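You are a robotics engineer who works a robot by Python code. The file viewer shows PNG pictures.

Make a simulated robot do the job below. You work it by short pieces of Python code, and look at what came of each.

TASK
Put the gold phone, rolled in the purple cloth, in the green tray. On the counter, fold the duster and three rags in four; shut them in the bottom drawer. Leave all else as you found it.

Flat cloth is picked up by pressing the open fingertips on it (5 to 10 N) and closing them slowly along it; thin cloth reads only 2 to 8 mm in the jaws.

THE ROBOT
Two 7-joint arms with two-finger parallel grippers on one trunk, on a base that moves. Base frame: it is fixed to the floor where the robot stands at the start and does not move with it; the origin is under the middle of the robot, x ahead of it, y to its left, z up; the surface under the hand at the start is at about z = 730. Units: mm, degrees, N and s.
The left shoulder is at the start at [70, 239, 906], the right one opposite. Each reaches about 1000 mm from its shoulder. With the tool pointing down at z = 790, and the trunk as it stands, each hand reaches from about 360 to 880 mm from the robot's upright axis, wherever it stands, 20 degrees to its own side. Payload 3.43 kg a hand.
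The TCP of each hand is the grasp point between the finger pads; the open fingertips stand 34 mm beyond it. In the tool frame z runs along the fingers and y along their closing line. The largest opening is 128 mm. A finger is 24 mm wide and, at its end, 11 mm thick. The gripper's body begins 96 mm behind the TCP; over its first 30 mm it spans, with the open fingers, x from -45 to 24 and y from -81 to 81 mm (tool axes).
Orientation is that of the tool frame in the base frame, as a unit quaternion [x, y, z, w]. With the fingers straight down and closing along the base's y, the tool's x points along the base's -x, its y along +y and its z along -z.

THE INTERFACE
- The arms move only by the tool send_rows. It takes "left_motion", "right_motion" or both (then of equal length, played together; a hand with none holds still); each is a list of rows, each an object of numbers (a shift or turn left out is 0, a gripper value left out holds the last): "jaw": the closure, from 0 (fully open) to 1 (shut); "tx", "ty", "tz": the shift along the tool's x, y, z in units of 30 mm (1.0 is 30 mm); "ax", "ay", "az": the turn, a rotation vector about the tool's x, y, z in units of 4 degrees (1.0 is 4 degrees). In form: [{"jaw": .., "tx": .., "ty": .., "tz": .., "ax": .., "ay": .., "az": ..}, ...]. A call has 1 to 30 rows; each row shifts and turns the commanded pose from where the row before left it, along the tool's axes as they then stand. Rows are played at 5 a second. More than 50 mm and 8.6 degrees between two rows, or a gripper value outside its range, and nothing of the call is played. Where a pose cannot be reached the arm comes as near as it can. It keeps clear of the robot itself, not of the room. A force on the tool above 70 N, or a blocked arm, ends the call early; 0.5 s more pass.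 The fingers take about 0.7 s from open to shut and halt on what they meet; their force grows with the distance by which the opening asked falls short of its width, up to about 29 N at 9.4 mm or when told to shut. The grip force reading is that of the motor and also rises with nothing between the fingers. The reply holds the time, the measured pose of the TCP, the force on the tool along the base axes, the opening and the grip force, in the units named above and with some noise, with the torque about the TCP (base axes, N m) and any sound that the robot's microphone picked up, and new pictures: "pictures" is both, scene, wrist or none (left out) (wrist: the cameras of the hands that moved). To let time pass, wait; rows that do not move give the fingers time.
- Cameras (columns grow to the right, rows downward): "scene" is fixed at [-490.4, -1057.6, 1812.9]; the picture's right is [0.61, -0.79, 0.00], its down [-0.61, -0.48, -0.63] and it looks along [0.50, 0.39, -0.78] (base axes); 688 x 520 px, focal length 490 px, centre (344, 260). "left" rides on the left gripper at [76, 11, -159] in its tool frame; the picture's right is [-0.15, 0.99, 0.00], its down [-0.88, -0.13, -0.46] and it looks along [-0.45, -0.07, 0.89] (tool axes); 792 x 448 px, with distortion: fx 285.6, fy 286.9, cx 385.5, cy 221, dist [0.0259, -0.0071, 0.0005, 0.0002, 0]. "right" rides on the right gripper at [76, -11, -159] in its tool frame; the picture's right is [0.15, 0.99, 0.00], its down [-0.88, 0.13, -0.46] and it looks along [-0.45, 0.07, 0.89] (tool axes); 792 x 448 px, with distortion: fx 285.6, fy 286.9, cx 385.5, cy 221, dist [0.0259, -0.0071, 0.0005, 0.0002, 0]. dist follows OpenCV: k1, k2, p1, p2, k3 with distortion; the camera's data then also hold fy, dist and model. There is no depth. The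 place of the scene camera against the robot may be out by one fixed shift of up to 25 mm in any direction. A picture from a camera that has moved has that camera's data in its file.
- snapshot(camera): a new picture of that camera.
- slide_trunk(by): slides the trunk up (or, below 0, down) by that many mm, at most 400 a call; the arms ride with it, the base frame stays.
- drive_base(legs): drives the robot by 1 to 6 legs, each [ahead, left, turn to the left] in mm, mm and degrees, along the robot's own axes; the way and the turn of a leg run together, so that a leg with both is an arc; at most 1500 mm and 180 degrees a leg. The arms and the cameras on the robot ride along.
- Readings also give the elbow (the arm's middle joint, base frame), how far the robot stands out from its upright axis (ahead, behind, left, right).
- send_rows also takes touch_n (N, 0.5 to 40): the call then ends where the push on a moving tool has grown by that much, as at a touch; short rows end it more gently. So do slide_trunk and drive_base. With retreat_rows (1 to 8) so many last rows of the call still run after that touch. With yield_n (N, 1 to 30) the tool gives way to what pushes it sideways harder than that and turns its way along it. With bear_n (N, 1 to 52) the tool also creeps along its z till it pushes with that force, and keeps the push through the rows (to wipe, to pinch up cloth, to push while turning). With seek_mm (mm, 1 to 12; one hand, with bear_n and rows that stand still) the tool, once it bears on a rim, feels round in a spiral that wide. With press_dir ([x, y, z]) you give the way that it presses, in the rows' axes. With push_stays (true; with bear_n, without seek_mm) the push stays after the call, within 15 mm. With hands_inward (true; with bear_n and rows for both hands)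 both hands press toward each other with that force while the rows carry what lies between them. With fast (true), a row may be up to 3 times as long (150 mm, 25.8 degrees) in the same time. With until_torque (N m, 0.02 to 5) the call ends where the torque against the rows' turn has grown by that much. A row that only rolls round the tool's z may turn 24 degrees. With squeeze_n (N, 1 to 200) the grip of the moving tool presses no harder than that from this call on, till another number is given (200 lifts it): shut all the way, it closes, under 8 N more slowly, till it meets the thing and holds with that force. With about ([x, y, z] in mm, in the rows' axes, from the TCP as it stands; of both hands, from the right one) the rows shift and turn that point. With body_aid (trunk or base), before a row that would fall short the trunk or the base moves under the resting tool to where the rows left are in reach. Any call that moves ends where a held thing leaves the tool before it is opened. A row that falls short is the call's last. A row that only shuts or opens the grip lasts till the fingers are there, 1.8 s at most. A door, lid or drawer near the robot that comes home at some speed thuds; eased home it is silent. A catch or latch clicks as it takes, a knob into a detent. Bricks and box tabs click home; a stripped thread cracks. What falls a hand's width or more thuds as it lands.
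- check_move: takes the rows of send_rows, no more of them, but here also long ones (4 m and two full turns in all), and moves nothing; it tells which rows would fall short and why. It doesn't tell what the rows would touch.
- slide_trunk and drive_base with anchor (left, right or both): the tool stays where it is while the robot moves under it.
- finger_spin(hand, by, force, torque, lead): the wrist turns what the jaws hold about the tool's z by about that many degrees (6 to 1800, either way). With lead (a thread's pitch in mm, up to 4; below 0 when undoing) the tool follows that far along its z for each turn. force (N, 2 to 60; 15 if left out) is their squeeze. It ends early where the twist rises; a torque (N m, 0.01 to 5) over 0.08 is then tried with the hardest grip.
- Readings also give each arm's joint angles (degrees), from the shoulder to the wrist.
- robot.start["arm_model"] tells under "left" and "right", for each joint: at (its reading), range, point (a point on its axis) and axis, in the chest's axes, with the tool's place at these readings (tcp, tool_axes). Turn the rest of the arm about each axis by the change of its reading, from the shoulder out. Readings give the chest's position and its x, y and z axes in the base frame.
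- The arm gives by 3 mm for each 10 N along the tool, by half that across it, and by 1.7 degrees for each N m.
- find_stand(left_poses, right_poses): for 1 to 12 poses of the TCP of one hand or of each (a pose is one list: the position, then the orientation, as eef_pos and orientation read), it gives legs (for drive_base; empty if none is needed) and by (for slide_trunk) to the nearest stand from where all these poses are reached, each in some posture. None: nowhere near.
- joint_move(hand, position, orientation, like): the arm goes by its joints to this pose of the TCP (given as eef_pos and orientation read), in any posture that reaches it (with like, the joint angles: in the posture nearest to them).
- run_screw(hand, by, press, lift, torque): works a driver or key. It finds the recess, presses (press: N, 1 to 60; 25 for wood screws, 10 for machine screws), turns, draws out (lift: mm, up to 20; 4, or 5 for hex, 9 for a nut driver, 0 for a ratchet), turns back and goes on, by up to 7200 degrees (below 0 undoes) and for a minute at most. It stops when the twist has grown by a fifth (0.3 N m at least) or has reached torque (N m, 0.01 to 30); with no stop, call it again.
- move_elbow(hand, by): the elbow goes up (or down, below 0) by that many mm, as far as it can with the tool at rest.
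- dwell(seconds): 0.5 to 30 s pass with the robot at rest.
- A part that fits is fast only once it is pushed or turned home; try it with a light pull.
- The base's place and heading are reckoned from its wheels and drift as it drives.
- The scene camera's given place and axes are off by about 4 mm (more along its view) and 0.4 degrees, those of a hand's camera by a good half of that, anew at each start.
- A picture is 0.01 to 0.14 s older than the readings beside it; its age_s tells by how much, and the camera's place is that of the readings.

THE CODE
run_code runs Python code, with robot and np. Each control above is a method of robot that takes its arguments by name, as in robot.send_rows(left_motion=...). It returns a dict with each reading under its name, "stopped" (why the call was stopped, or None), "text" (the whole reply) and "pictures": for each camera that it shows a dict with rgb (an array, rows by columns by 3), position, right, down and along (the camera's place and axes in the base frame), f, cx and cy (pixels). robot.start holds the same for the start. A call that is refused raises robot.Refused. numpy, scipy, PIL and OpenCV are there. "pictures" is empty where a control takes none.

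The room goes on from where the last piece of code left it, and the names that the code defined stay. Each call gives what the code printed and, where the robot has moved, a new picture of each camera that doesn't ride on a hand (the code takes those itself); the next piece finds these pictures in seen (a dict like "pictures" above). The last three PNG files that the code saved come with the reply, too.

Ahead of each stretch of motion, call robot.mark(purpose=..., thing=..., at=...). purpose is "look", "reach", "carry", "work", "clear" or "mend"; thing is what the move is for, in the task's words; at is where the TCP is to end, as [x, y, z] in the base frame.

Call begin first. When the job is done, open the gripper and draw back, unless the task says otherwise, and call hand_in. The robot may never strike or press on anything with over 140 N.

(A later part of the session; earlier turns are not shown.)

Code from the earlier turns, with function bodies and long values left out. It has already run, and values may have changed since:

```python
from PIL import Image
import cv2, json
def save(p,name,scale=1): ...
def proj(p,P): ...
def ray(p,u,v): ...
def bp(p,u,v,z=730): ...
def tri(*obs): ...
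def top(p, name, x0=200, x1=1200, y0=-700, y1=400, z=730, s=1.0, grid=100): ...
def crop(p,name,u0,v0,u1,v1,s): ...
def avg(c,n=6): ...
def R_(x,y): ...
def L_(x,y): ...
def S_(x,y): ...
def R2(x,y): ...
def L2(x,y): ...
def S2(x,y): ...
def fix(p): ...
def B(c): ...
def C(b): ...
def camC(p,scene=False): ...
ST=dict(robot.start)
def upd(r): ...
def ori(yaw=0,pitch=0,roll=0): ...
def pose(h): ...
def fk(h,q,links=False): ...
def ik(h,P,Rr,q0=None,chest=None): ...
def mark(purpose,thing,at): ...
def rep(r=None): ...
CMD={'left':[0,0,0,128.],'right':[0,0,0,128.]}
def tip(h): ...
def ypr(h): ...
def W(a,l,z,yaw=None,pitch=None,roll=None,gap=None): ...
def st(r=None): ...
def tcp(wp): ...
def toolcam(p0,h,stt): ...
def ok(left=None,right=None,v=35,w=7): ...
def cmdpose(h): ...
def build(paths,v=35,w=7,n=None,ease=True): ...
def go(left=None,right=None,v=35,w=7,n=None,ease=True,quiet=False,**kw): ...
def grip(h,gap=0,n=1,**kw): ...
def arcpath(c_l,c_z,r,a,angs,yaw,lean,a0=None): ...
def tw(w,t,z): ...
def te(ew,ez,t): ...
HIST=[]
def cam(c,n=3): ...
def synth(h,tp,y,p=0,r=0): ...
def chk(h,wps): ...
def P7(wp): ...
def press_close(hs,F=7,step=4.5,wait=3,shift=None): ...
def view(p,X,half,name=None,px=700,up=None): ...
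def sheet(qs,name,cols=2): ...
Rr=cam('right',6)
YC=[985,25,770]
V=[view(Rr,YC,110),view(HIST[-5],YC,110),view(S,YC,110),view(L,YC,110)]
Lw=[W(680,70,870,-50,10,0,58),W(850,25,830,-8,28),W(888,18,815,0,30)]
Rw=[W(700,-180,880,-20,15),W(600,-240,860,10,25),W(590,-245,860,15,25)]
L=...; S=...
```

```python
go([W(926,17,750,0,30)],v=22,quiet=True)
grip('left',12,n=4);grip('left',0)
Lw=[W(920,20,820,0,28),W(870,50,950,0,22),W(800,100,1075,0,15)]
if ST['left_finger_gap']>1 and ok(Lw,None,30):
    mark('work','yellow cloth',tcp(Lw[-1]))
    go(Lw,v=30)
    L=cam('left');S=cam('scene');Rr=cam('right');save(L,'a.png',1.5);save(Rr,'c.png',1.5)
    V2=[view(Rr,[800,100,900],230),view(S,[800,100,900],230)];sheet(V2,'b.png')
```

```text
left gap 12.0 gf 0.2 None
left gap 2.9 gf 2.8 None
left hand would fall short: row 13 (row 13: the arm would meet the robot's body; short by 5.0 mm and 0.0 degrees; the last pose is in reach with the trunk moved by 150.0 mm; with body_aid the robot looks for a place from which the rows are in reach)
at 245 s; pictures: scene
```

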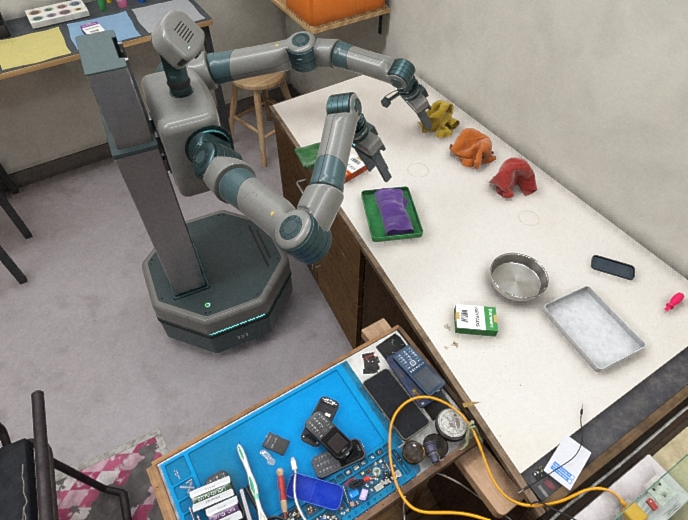

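```python
Lw=[W(920,20,820,0,32),W(875,55,950,0,34),W(815,110,1070,0,32)]
if ok(Lw,None,30):
    mark('work','yellow cloth',tcp(Lw[-1]))
    go(Lw,v=30)
    L=cam('left');S=cam('scene');Rr=cam('right');save(L,'a.png',1.5);save(Rr,'c.png',1.5)
    V2=[view(Rr,[815,110,900],230),view(S,[815,110,900],230)];sheet(V2,'b.png')
```

```text
left tip [ 814.1  112.1 1069.4] ypr [-0.2 32.1  0.1] F [ 0.4 -0.5 -0.3] gap 2.9 gf 3.1 q [128, 0, -88, 58, 94, -94, 58] el [ 507.  382. 1167.]
right tip [ 589.7 -244.4  860.6] ypr [14.9 25.1 -0.1] F [-1.  -0.8  1.3] gap 59.4 gf 0.1 q [135, 78, -102, 128, -83, 93, -145] el [ 265. -479.  984.]
at 250 s; pictures: scene, a.png, c.png, b.png
```

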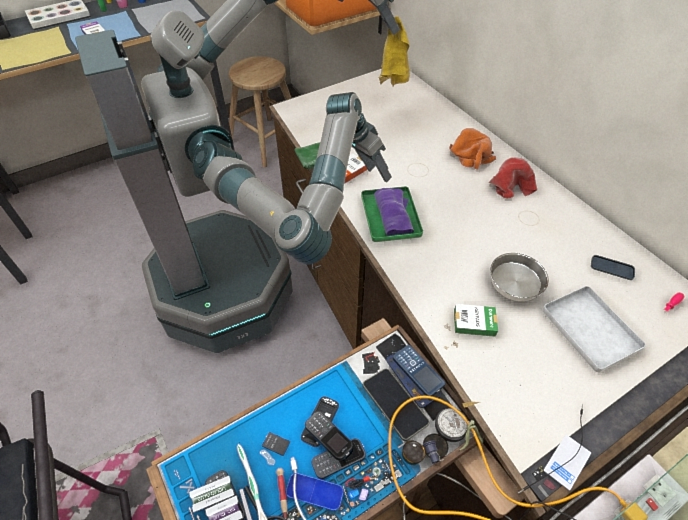

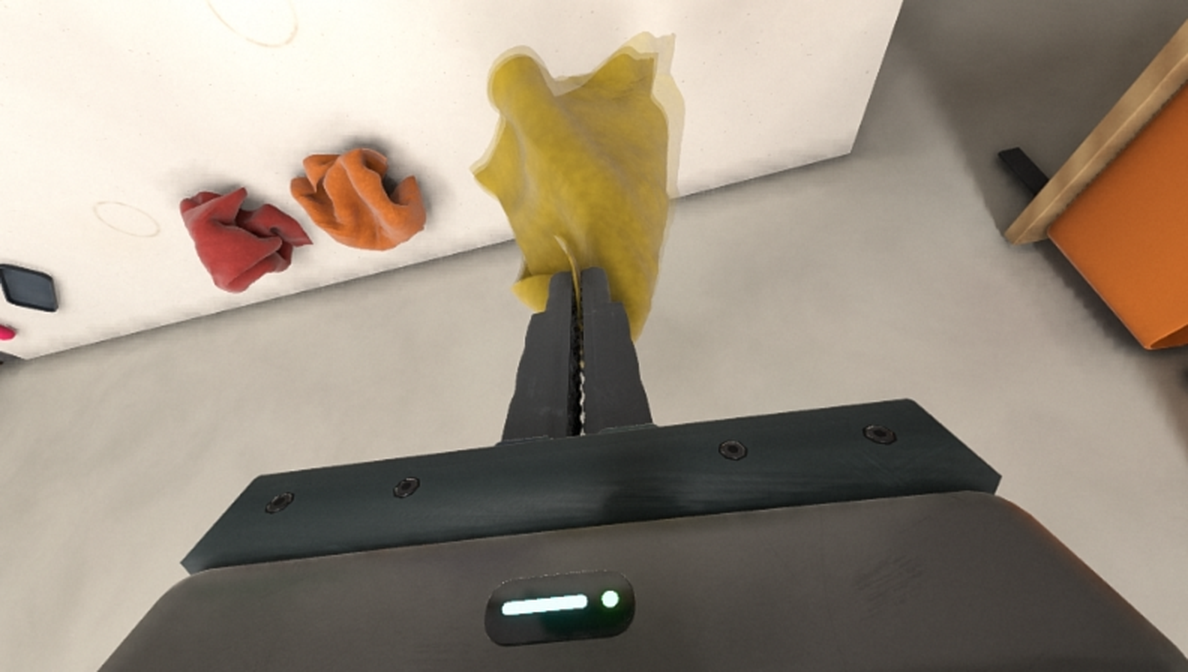

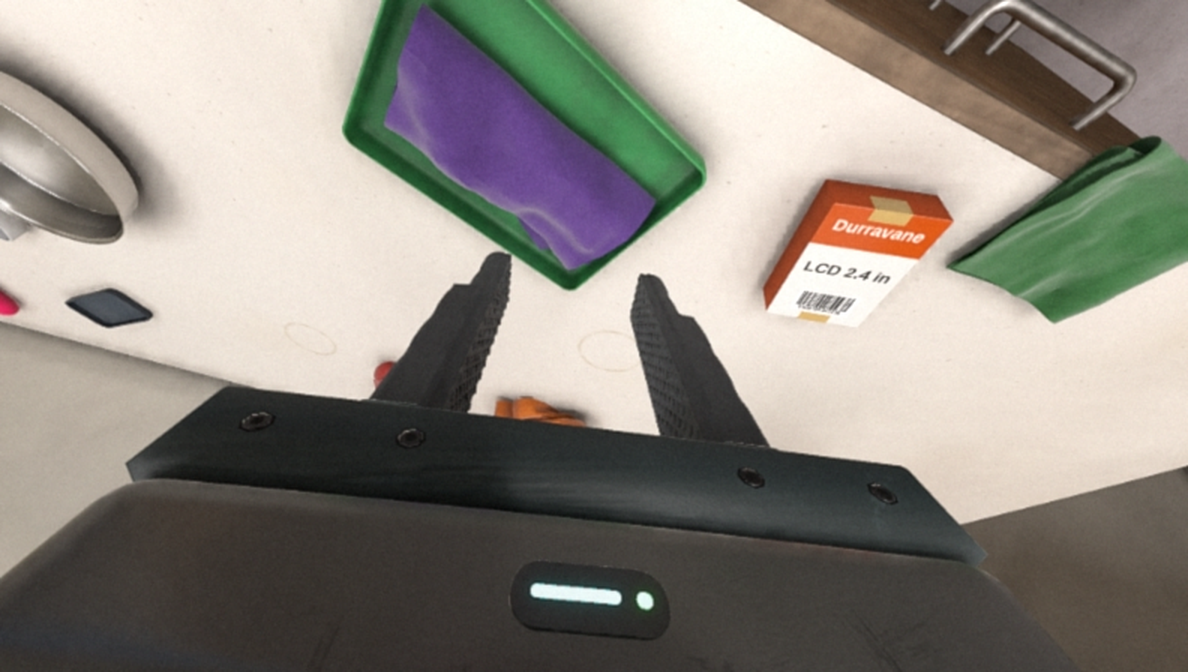

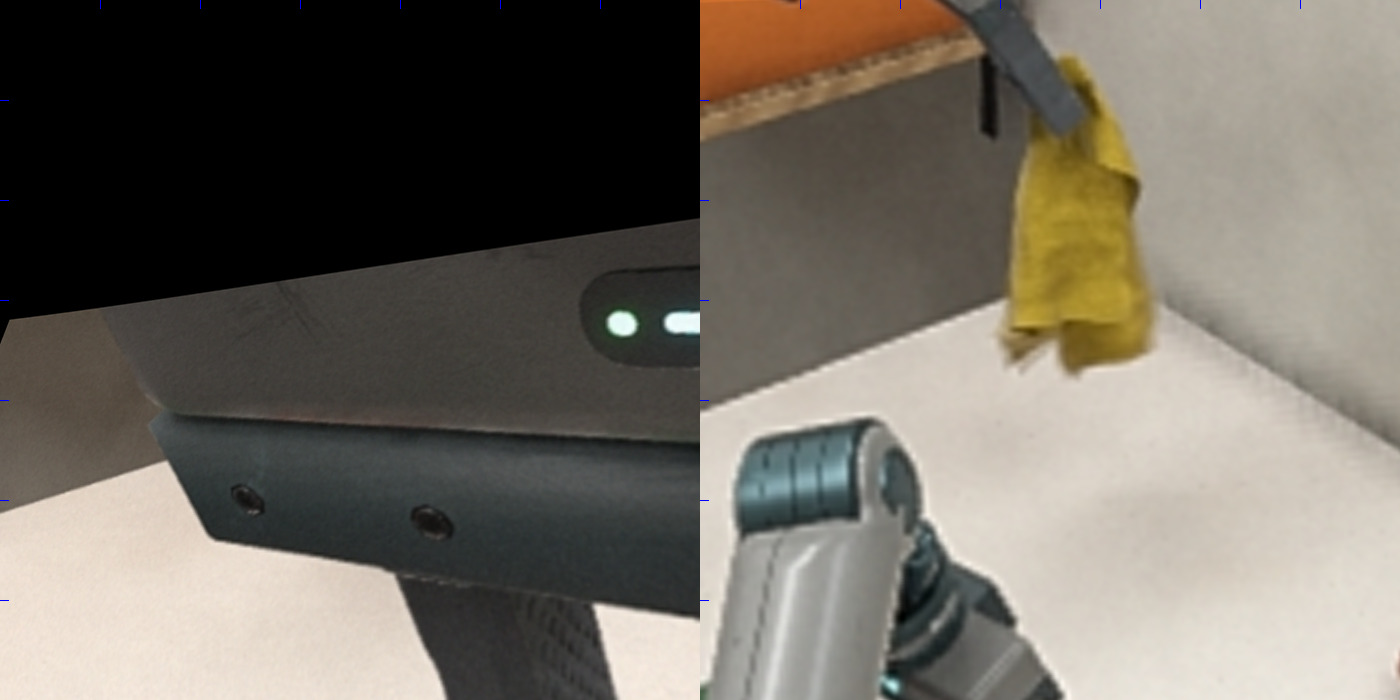

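```python
L=cam('left',2);S=cam('scene',6)
V2=[view(L,[830,112,960],130,up=[1,0,0]),view(S,[825,112,970],150)];sheet(V2,'b.png')
```

```text
at 250 s; pictures: b.png
```

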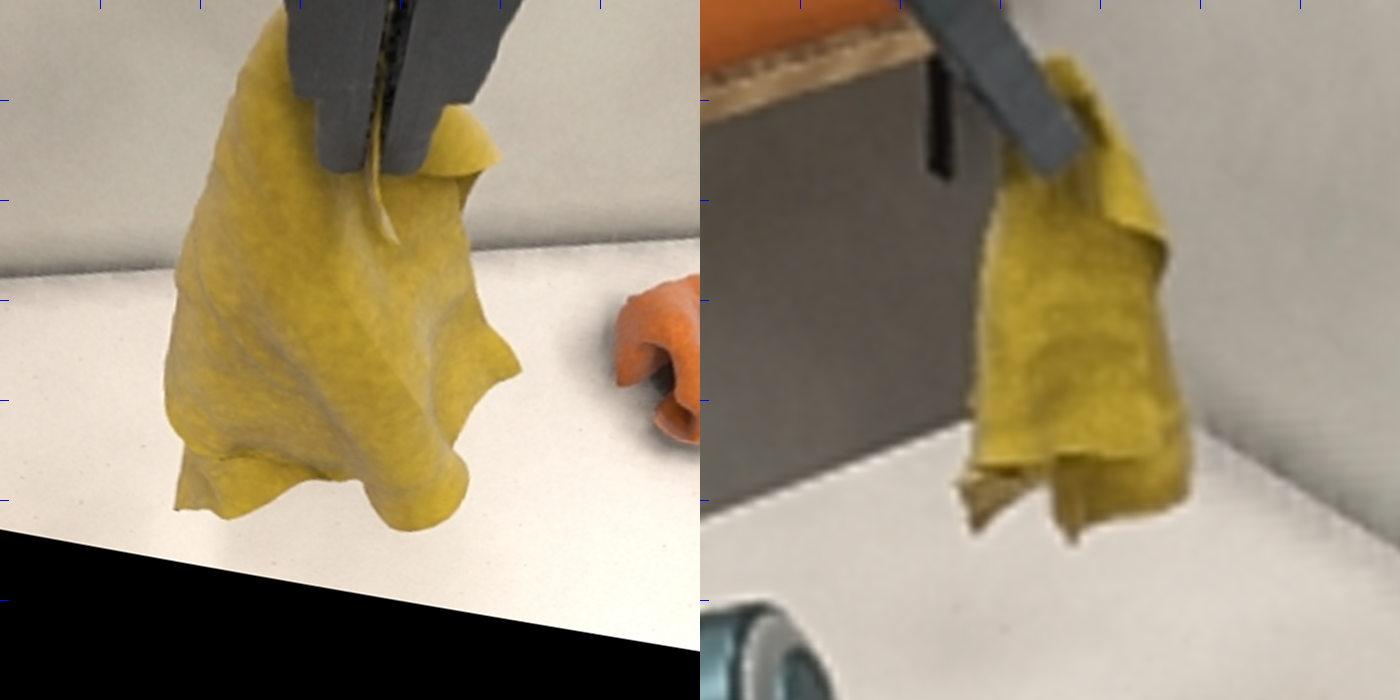

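```python
Lw=[W(860,160,945,0,32),W(760,185,835,0,34),W(660,205,760,0,36),W(625,210,745,0,36)]
if ok(Lw,None,28):
    mark('work','yellow cloth',tcp(Lw[-1]))
    go(Lw,v=28)
    L=cam('left');S=cam('scene');Rr=cam('right');save(L,'a.png',1.5)
    a=top(S,None,560,940,20,400,z=738,s=1.9,grid=50);b=top(Rr,None,560,940,20,400,z=738,s=1.9,grid=50);Image.fromarray(np.hstack([a,b])).save('b.png')
```

```text
left tip [626.  209.  744.5] ypr [-0.1 36.1  0.1] F [ 0.8 -0.4  0.3] gap 2.9 gf 3.2 q [111, 19, -100, 135, 69, -89, 117] el [ 556.  524. 1052.]
right tip [ 589.6 -244.5  860.5] ypr [14.9 25.1 -0.1] F [-0.9 -1.   1.4] gap 59.4 gf 0.0 q [134, 78, -102, 128, -83, 93, -145] el [ 264. -480.  984.]
at 255 s; pictures: scene, a.png, b.png
```

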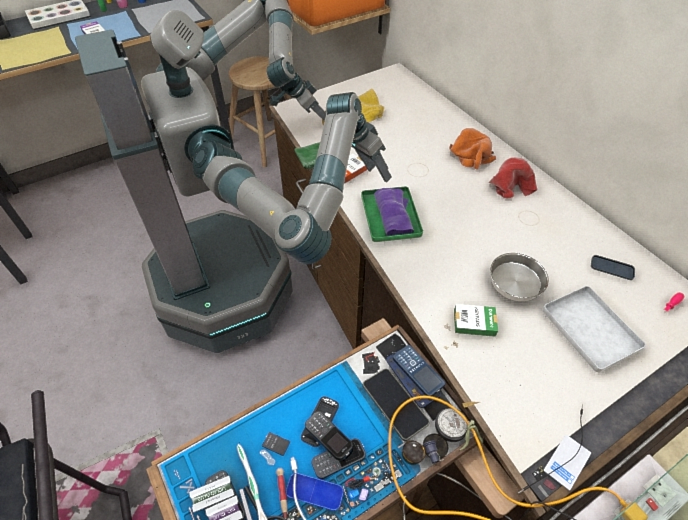

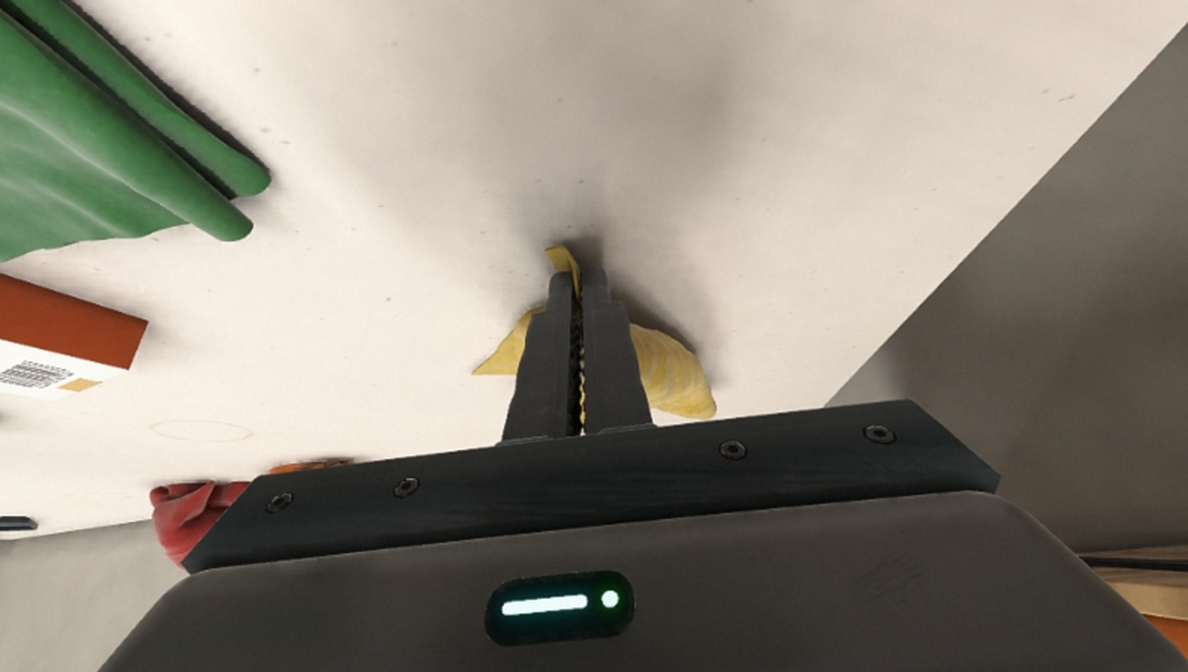

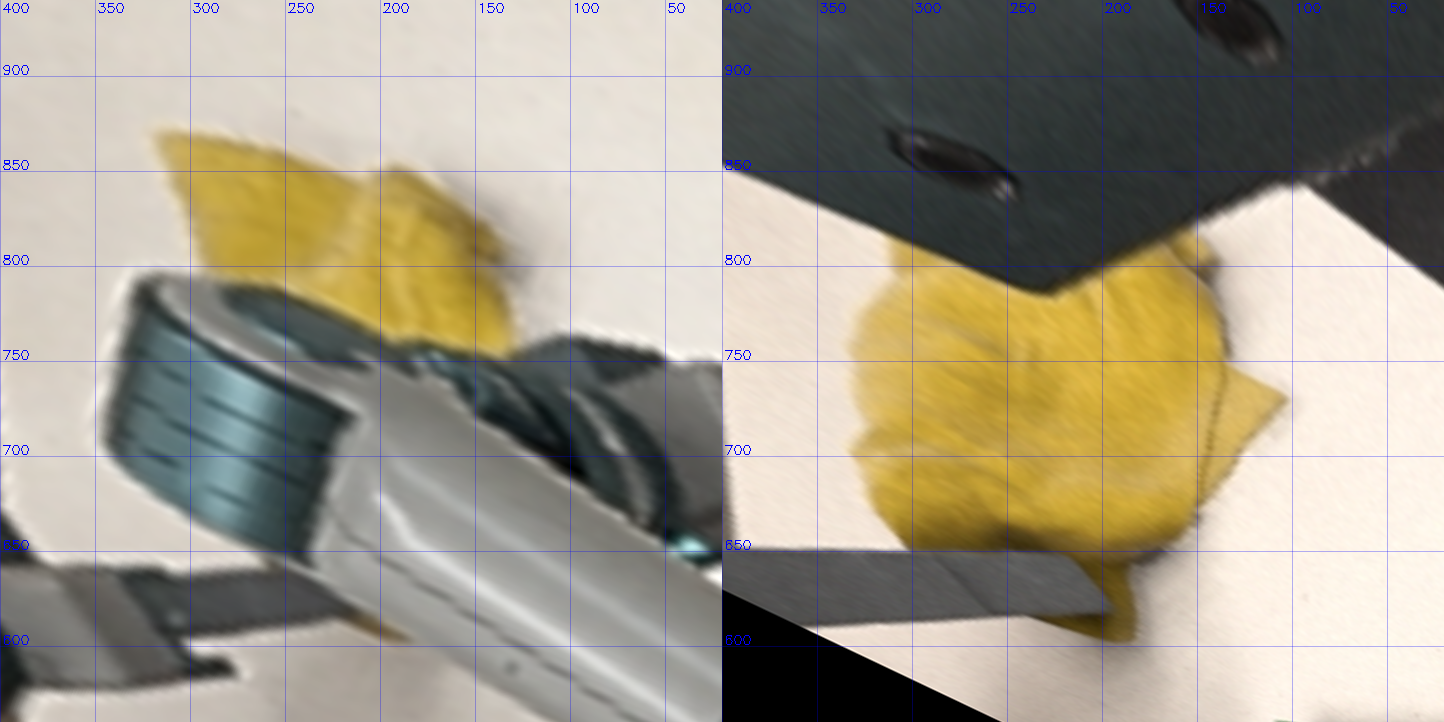

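```python
CMD['left'][3]=3;grip('left',40,n=2)
Lw=[W(605,208,775,0,28),W(640,205,860,0,5,0,100),W(700,205,900,0,0,0,128)]
mark('clear','yellow cloth',tcp(Lw[-1]))
go(Lw,v=32)
L=cam('left');S=cam('scene');Rr=cam('right');top(L,'a.png',560,940,20,400,z=738,s=2.8,grid=50)
YC=[740,210,750];V=[view(L,YC,170,up=[1,0,0]),view(Rr,YC,170),view(S,YC,170)];sheet(V,'b.png')
```

```text
left gap 39.9 gf 0.1 None
left tip [699.1 205.6 900.2] ypr [-0.1  0.2  0.1] F [-0.1 -0.7 -0.1] gap 128.1 gf 0.1 q [116, 16, -88, 82, 113, -102, 68] el [ 546.  500. 1090.]
right tip [ 589.5 -244.4  860.7] ypr [14.9 25.1 -0.1] F [-0.9 -1.1  1. ] gap 59.4 gf 0.0 q [135, 78, -102, 128, -83, 93, -145] el [ 264. -480.  984.]
at 258 s; pictures: scene, a.png, b.png
```

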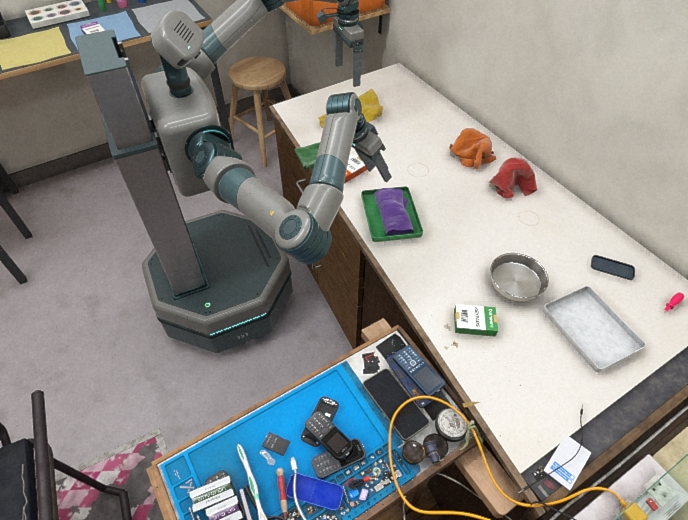

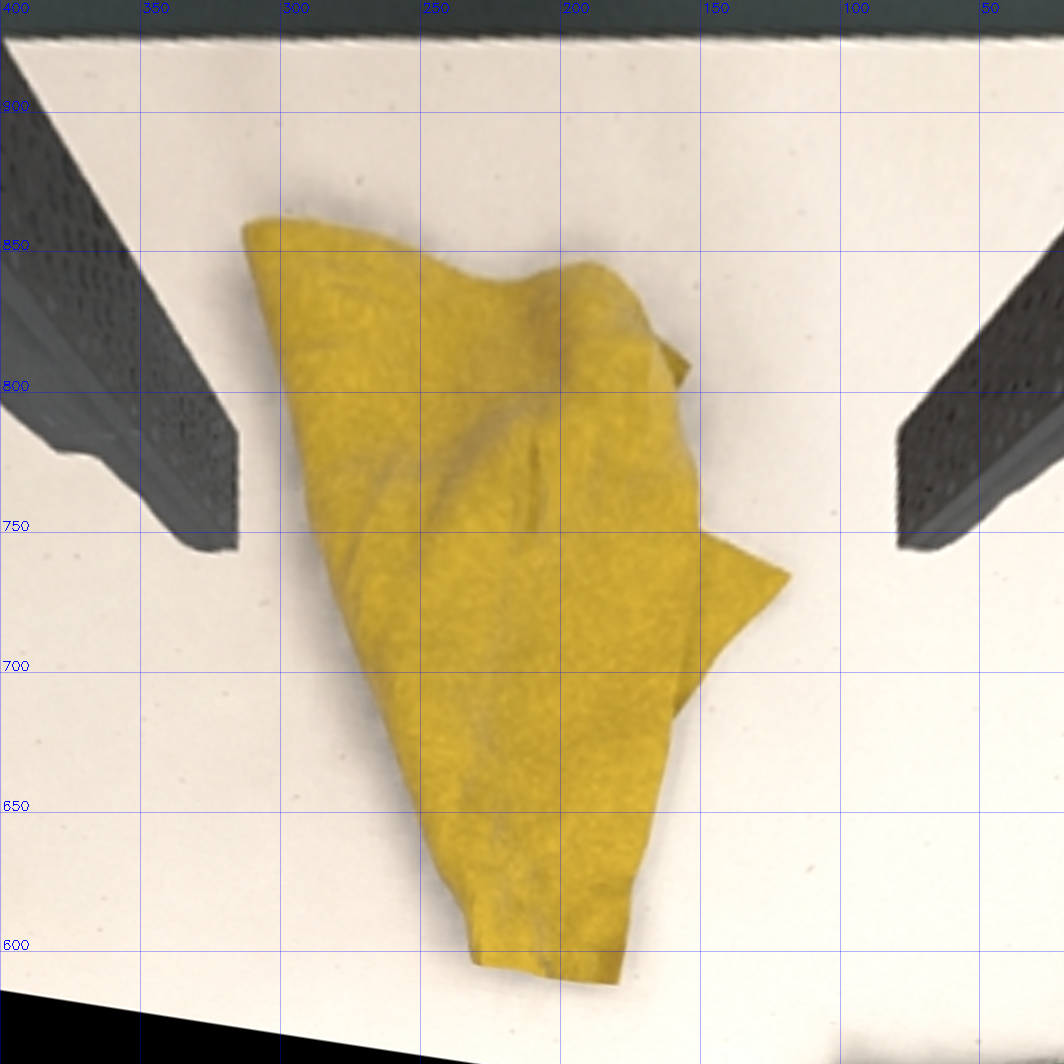

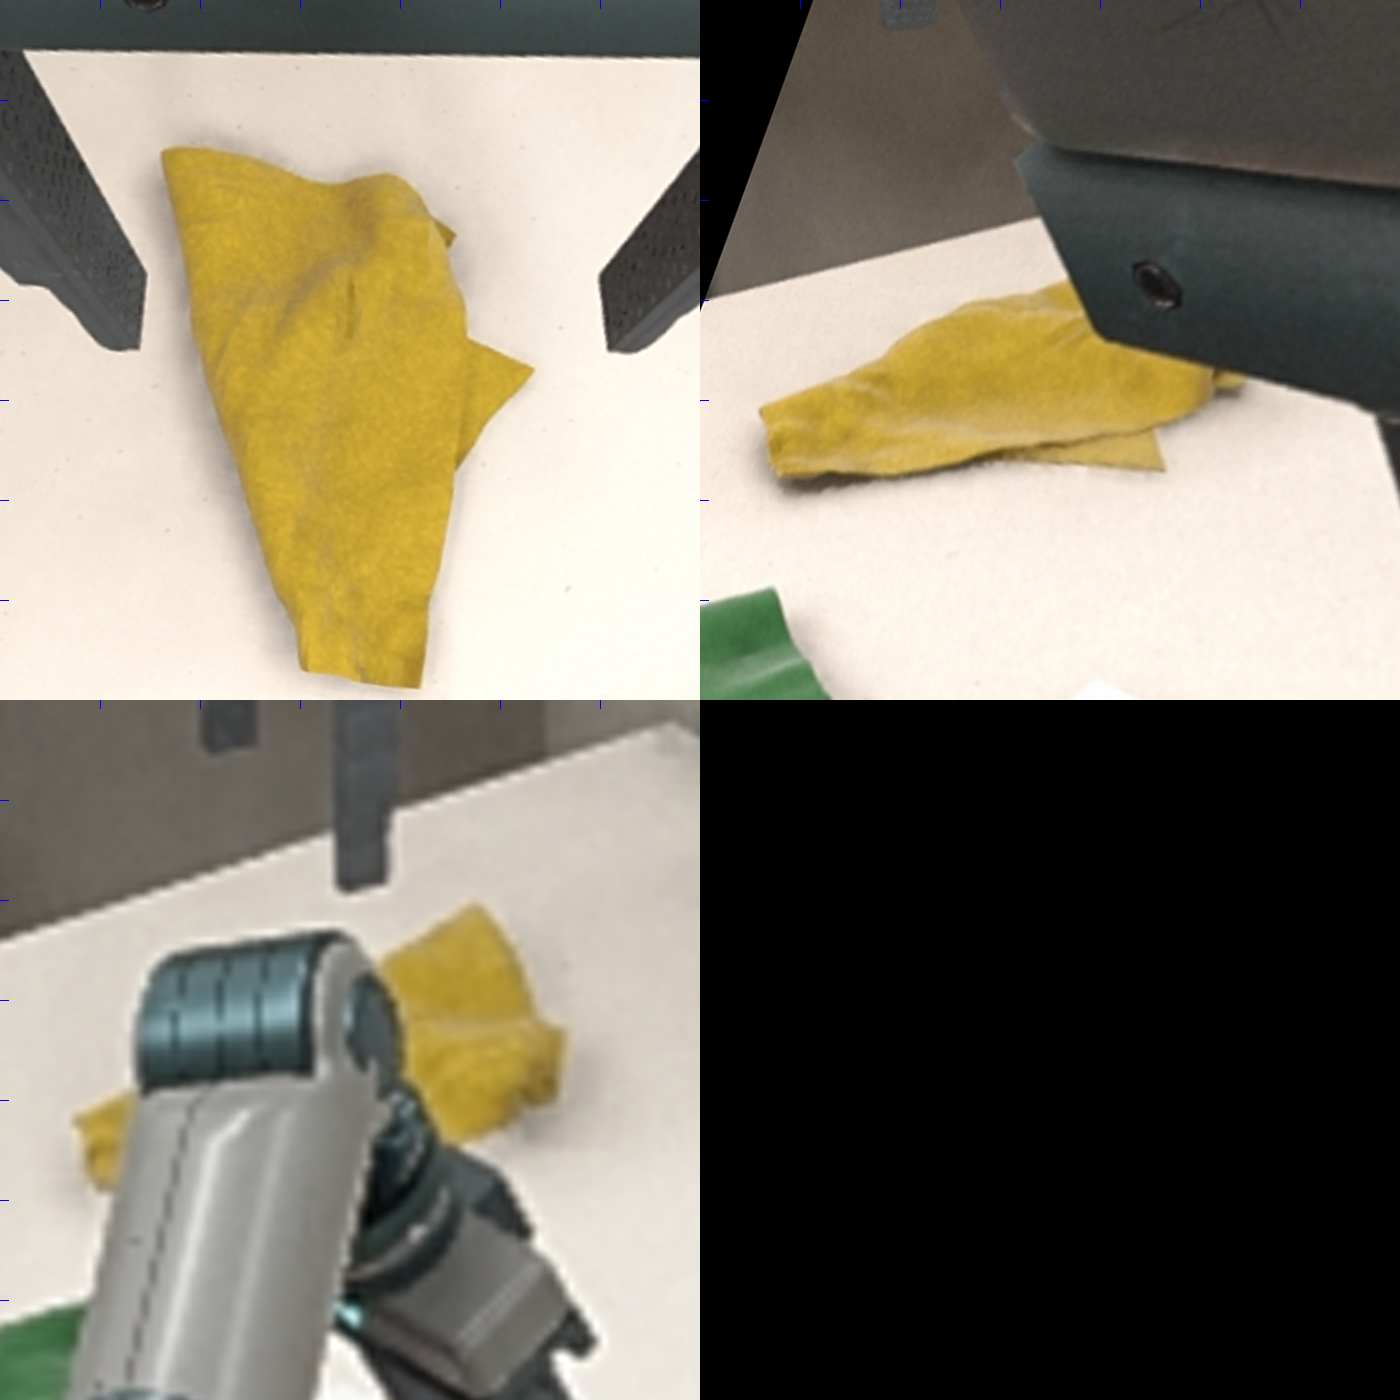

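```python
Lw=[W(770,185,860,0,0,0,46),W(803,172,790,0,0),W(803,171,772,0,0)]
Rw=[W(600,-20,860,-45,12,0,46),W(616,165,800,-90,0),W(618,184,772,-90,0)]
if ok(Lw,Rw,38,8):
    mark('reach','yellow cloth',(618,184,768))
    go(Lw,Rw,v=38,w=8)
    L2_=cam('left');R2_=cam('right')
    V2=[view(L2_,[805,170,740],70,up=[1,0,0]),view(R2_,[615,185,738],70,up=[1,0,0])];sheet(V2,'a.png')
    for q,pts in zip(V2,([[810,154,734],[803,148,732],[803,194,732]],[[588,179,736],[595,184,732],[641,184,732]])): print(proj(q,pts))
```

```text
left tip [803.2 171.3 771.4] ypr [ 0.2 -0.1  0.2] F [-0.  -0.4 -0.4] gap 47.1 gf 0.1 q [104, 6, -94, 62, 104, -94, 56] el [ 584.  429. 1011.]
right tip [617.  184.1 770.5] ypr [-89.8  -0.1  -0.1] F [-0.2  0.1  0.8] gap 46.1 gf 0.0 q [125, 13, -112, 104, -59, 71, -10] el [ 527. -129. 1138.]
[[425.3 337.5]
 [453.8 373.1]
 [230.5 369.5]]
[[374.6 483.2]
 [345.1 448. ]
 [345.2 223.9]]
at 264 s; pictures: scene, a.png
```

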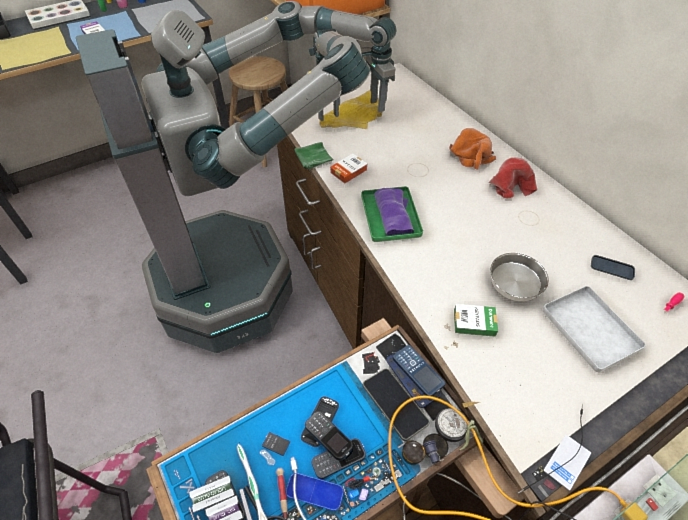

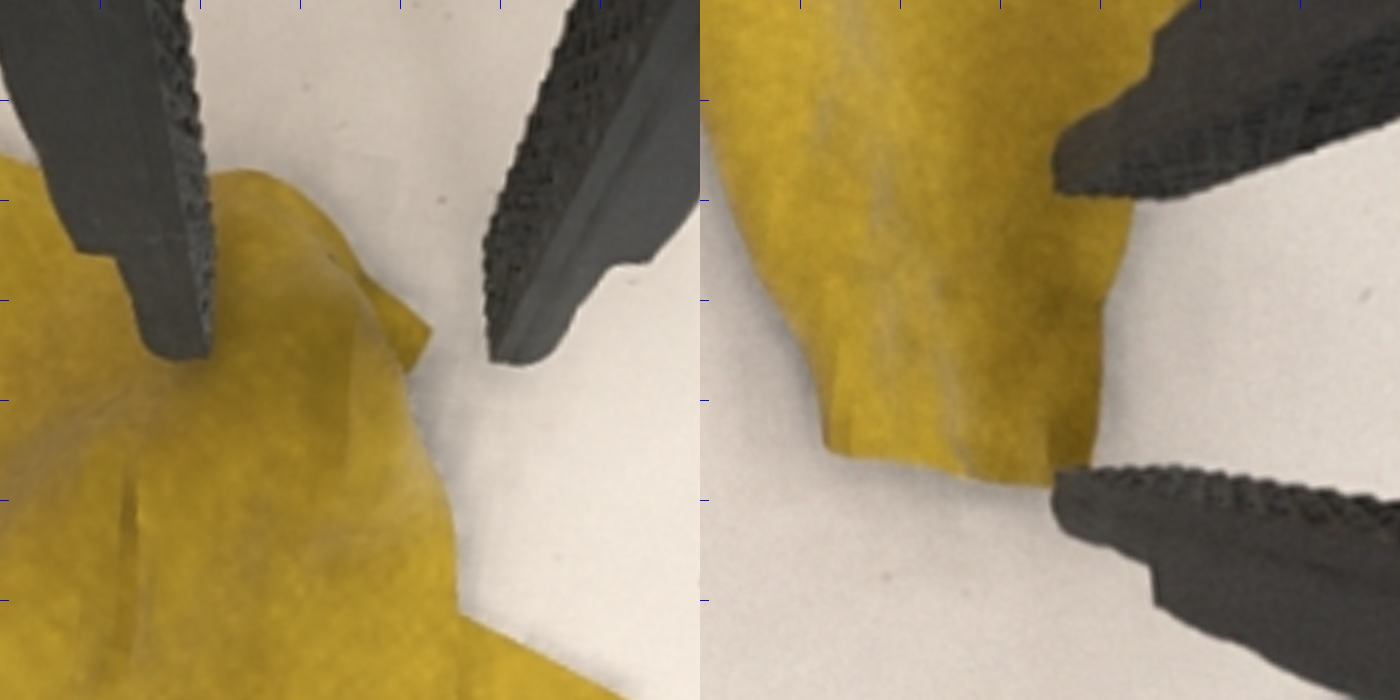

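```python
go([W(810,173,735)],[W(619,186,735)],v=18,quiet=True)
press_close(['left','right'],shift={'left':(0,1),'right':(1,0)})
L2_=cam('left');R2_=cam('right')
V2=[view(L2_,[805,170,740],90,up=[1,0,0]),view(R2_,[615,185,738],90,up=[1,0,0])];sheet(V2,'a.png')
```

```text
took 9.8
left tip [810.1 174.1 731.9] ypr [ 0.1 -0.   0.1] F [-1.   1.4  7.1] gap 3.0 gf 28.7 q [101, 7, -94, 63, 101, -92, 56] el [589. 432. 985.]
right tip [620.2 185.9 731.7] ypr [-90.    0.5   0.1] F [-0.1  0.9  6.2] gap 2.3 gf 25.9 q [122, 12, -115, 106, -62, 67, -8] el [ 539. -122. 1122.]
at 275 s; pictures: scene, a.png
```

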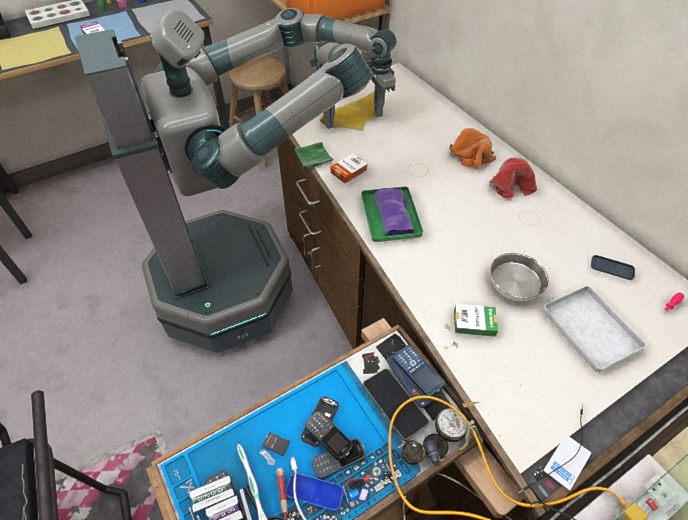

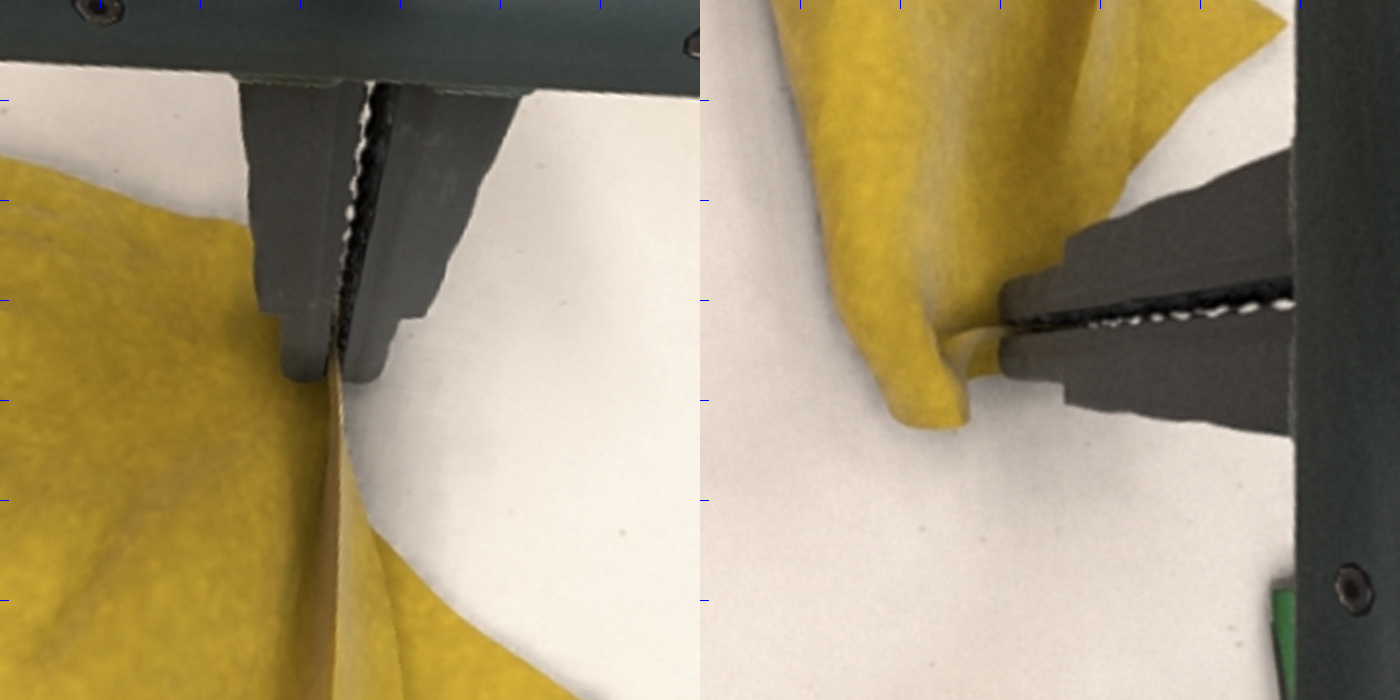

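```python
Lw=[W(808,190,790),W(802,240,900),W(798,265,985,0,5,0)];Rw=[W(619,198,790),W(613,242,900),W(609,265,985,-90,5,0)]
if ok(Lw,Rw,30):
    mark('work','yellow cloth',tcp(Lw[-1]))
    go(Lw,Rw,v=28)
    S=cam('scene',3);S=cam('scene',5);L=cam('left',1);Rr=cam('right',1)
    V2=[view(S,[705,265,870],190),view(L,[705,265,870],190,up=[1,0,0]),view(Rr,[705,265,870],190,up=[1,0,0])];sheet(V2,'a.png')
```

```text
left tip [798.  265.3 983.8] ypr [ 0.1  4.9 -0.3] F [-0.7 -1.3 -0.6] gap 2.9 gf 29.0 q [121, 12, -92, 54, 110, -107, 45] el [ 532.  468. 1125.]
right tip [610.5 266.2 983.6] ypr [-89.8   4.5  -0.4] F [-0.1  0.   0.5] gap 2.3 gf 25.6 q [138, 2, -101, 79, -46, 91, -17] el [ 466.  -48. 1218.]
at 280 s; pictures: scene, a.png
```

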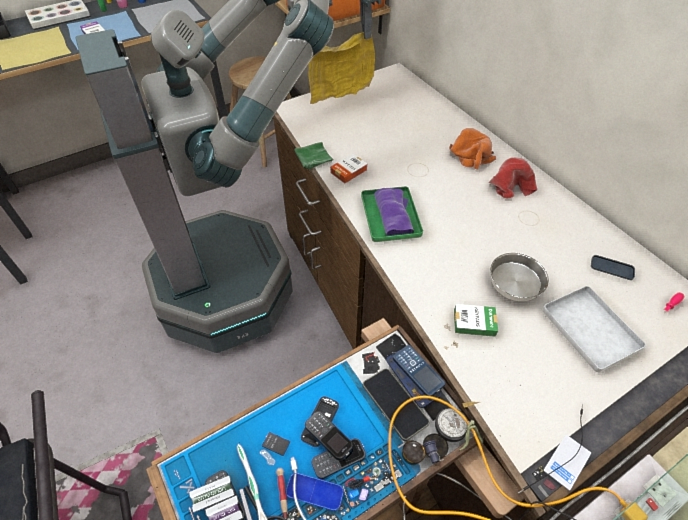

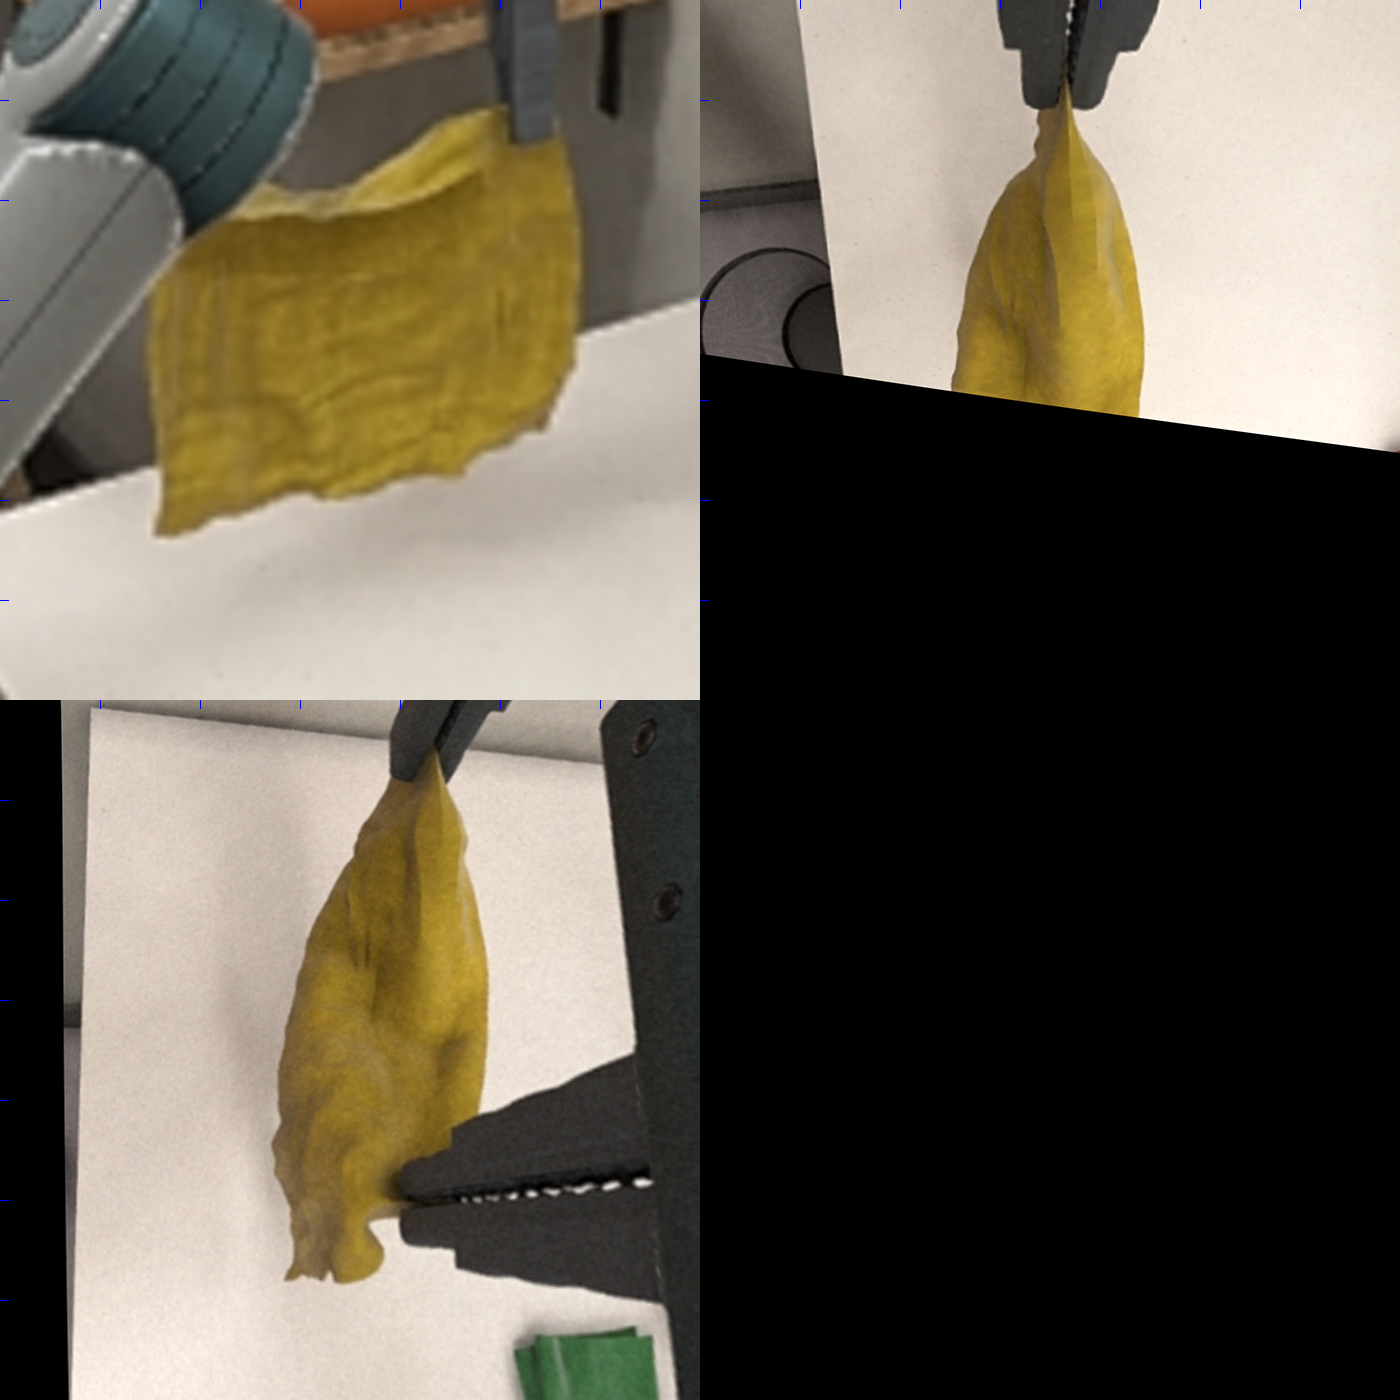

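```python
Lw=[W(808,272,945,0,0,0),W(818,175,840,0,0,10),W(822,95,752,0,0,18),W(822,72,739,0,0,18)]
Rw=[W(618,272,945,-90,0,0),W(626,175,840,-90,0,10),W(628,95,752,-90,0,18),W(628,66,739,-90,0,18)]
if ok(Lw,Rw,26):
    mark('work','yellow cloth',tcp(Lw[-1]))
    go(Lw,Rw,v=26)
    go([W(822,62,741,0,0,12,26)],[W(612,62,738,-90,0,12,40)],n=4,quiet=True)
    mark('clear','yellow cloth',(730,80,900))
    go([W(822,40,750,0,0,8),W(820,60,830,-10,0,0,46),W(770,250,880,-75,0,0)],[W(610,50,760,-90,0,8),W(620,40,830,-90,0,0,46),W(700,70,880,-90,0,0)],v=32,w=8)
    L=cam('left');Rr=cam('right');top(L,'a.png',560,900,0,360,z=734,s=2.8,grid=50);top(Rr,'b.png',560,900,0,360,z=734,s=2.8,grid=50)
```

```text
left hand would fall short: row 12, 13, 14, 15 (row 12: the arm would meet the other arm; short by 3.0 mm and 0.0 degrees; no clear posture reaches the last pose from here; it does with the base 100.0 mm ahead and 0.0 to the left and the trunk moved by 150.0; it does with the tool turned by [-13.0, -26.0, -9.0] degrees about the base axes; with body_aid the robot looks for a place from which the rows are in reach)
at 280 s; pictures: scene
```

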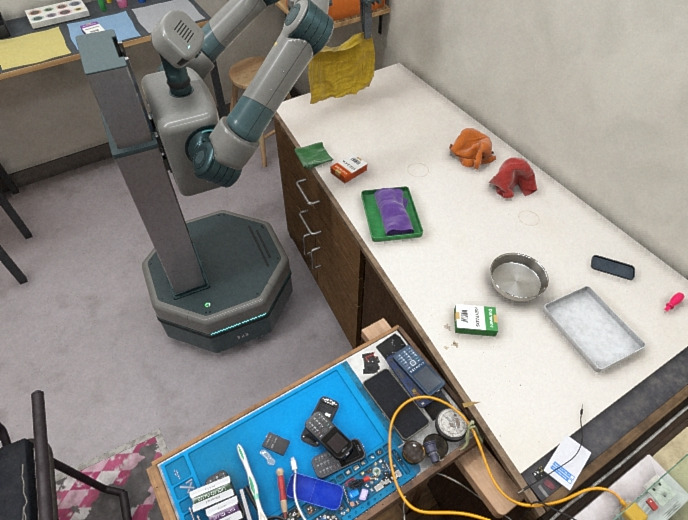

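```python
Lw=[W(808,285,945,0,0,0),W(816,190,840,0,0,0),W(818,112,752,0,0,0),W(818,90,737,0,0,0)]
Rw=[W(618,285,945,-90,0,0),W(624,190,840,-90,0,10),W(625,112,752,-90,0,18),W(625,84,739,-90,0,18)]
if ok(Lw,Rw,26):
    mark('work','yellow cloth',tcp(Lw[-1]))
    go(Lw,Rw,v=26)
    go([W(818,78,737,0,0,0,30)],[W(609,80,738,-90,0,12,40)],n=4,quiet=True)
    mark('clear','yellow cloth',(700,90,880))
    Lw=[W(818,66,752),W(815,130,820,-20,0,0,46),W(740,290,850,-85,0,0)];Rw=[W(607,66,760,-90,0,8),W(620,50,825,-90,0,0,46),W(700,85,850,-90,0,0)]
    if ok(Lw,Rw,32,8): go(Lw,Rw,v=32,w=8)
    L=cam('left');Rr=cam('right');top(L,'a.png',560,900,0,360,z=734,s=2.8,grid=50);top(Rr,'b.png',560,900,0,360,z=734,s=2.8,grid=50)
```

```text
left tip [818.4  90.2 736.7] ypr [0.2 0.3 0.2] F [-0.  -0.4 -0.3] gap 2.9 gf 28.7 q [102, -6, -97, 47, 104, -92, 52] el [582. 338. 991.]
right tip [624.7  83.7 739.1] ypr [-90.1  -0.2  18. ] F [-0.2  0.2  0.4] gap 2.3 gf 25.8 q [119, 38, -113, 117, -66, 60, -20] el [ 492. -304. 1066.]
left tip [741.  290.6 851. ] ypr [-85.4  -0.2   0.3] F [ 0.1 -0.7 -0.5] gap 45.9 gf 0.1 q [109, 24, -87, 82, 106, -103, -25] el [ 549.  557. 1041.]
right tip [700.4  85.8 849.9] ypr [-90.   -0.1   0.2] F [0.  0.2 0.5] gap 45.4 gf 0.2 q [126, 22, -112, 91, -57, 84, -29] el [ 510. -197. 1138.]
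at 289 s; pictures: scene, a.png, b.png
```

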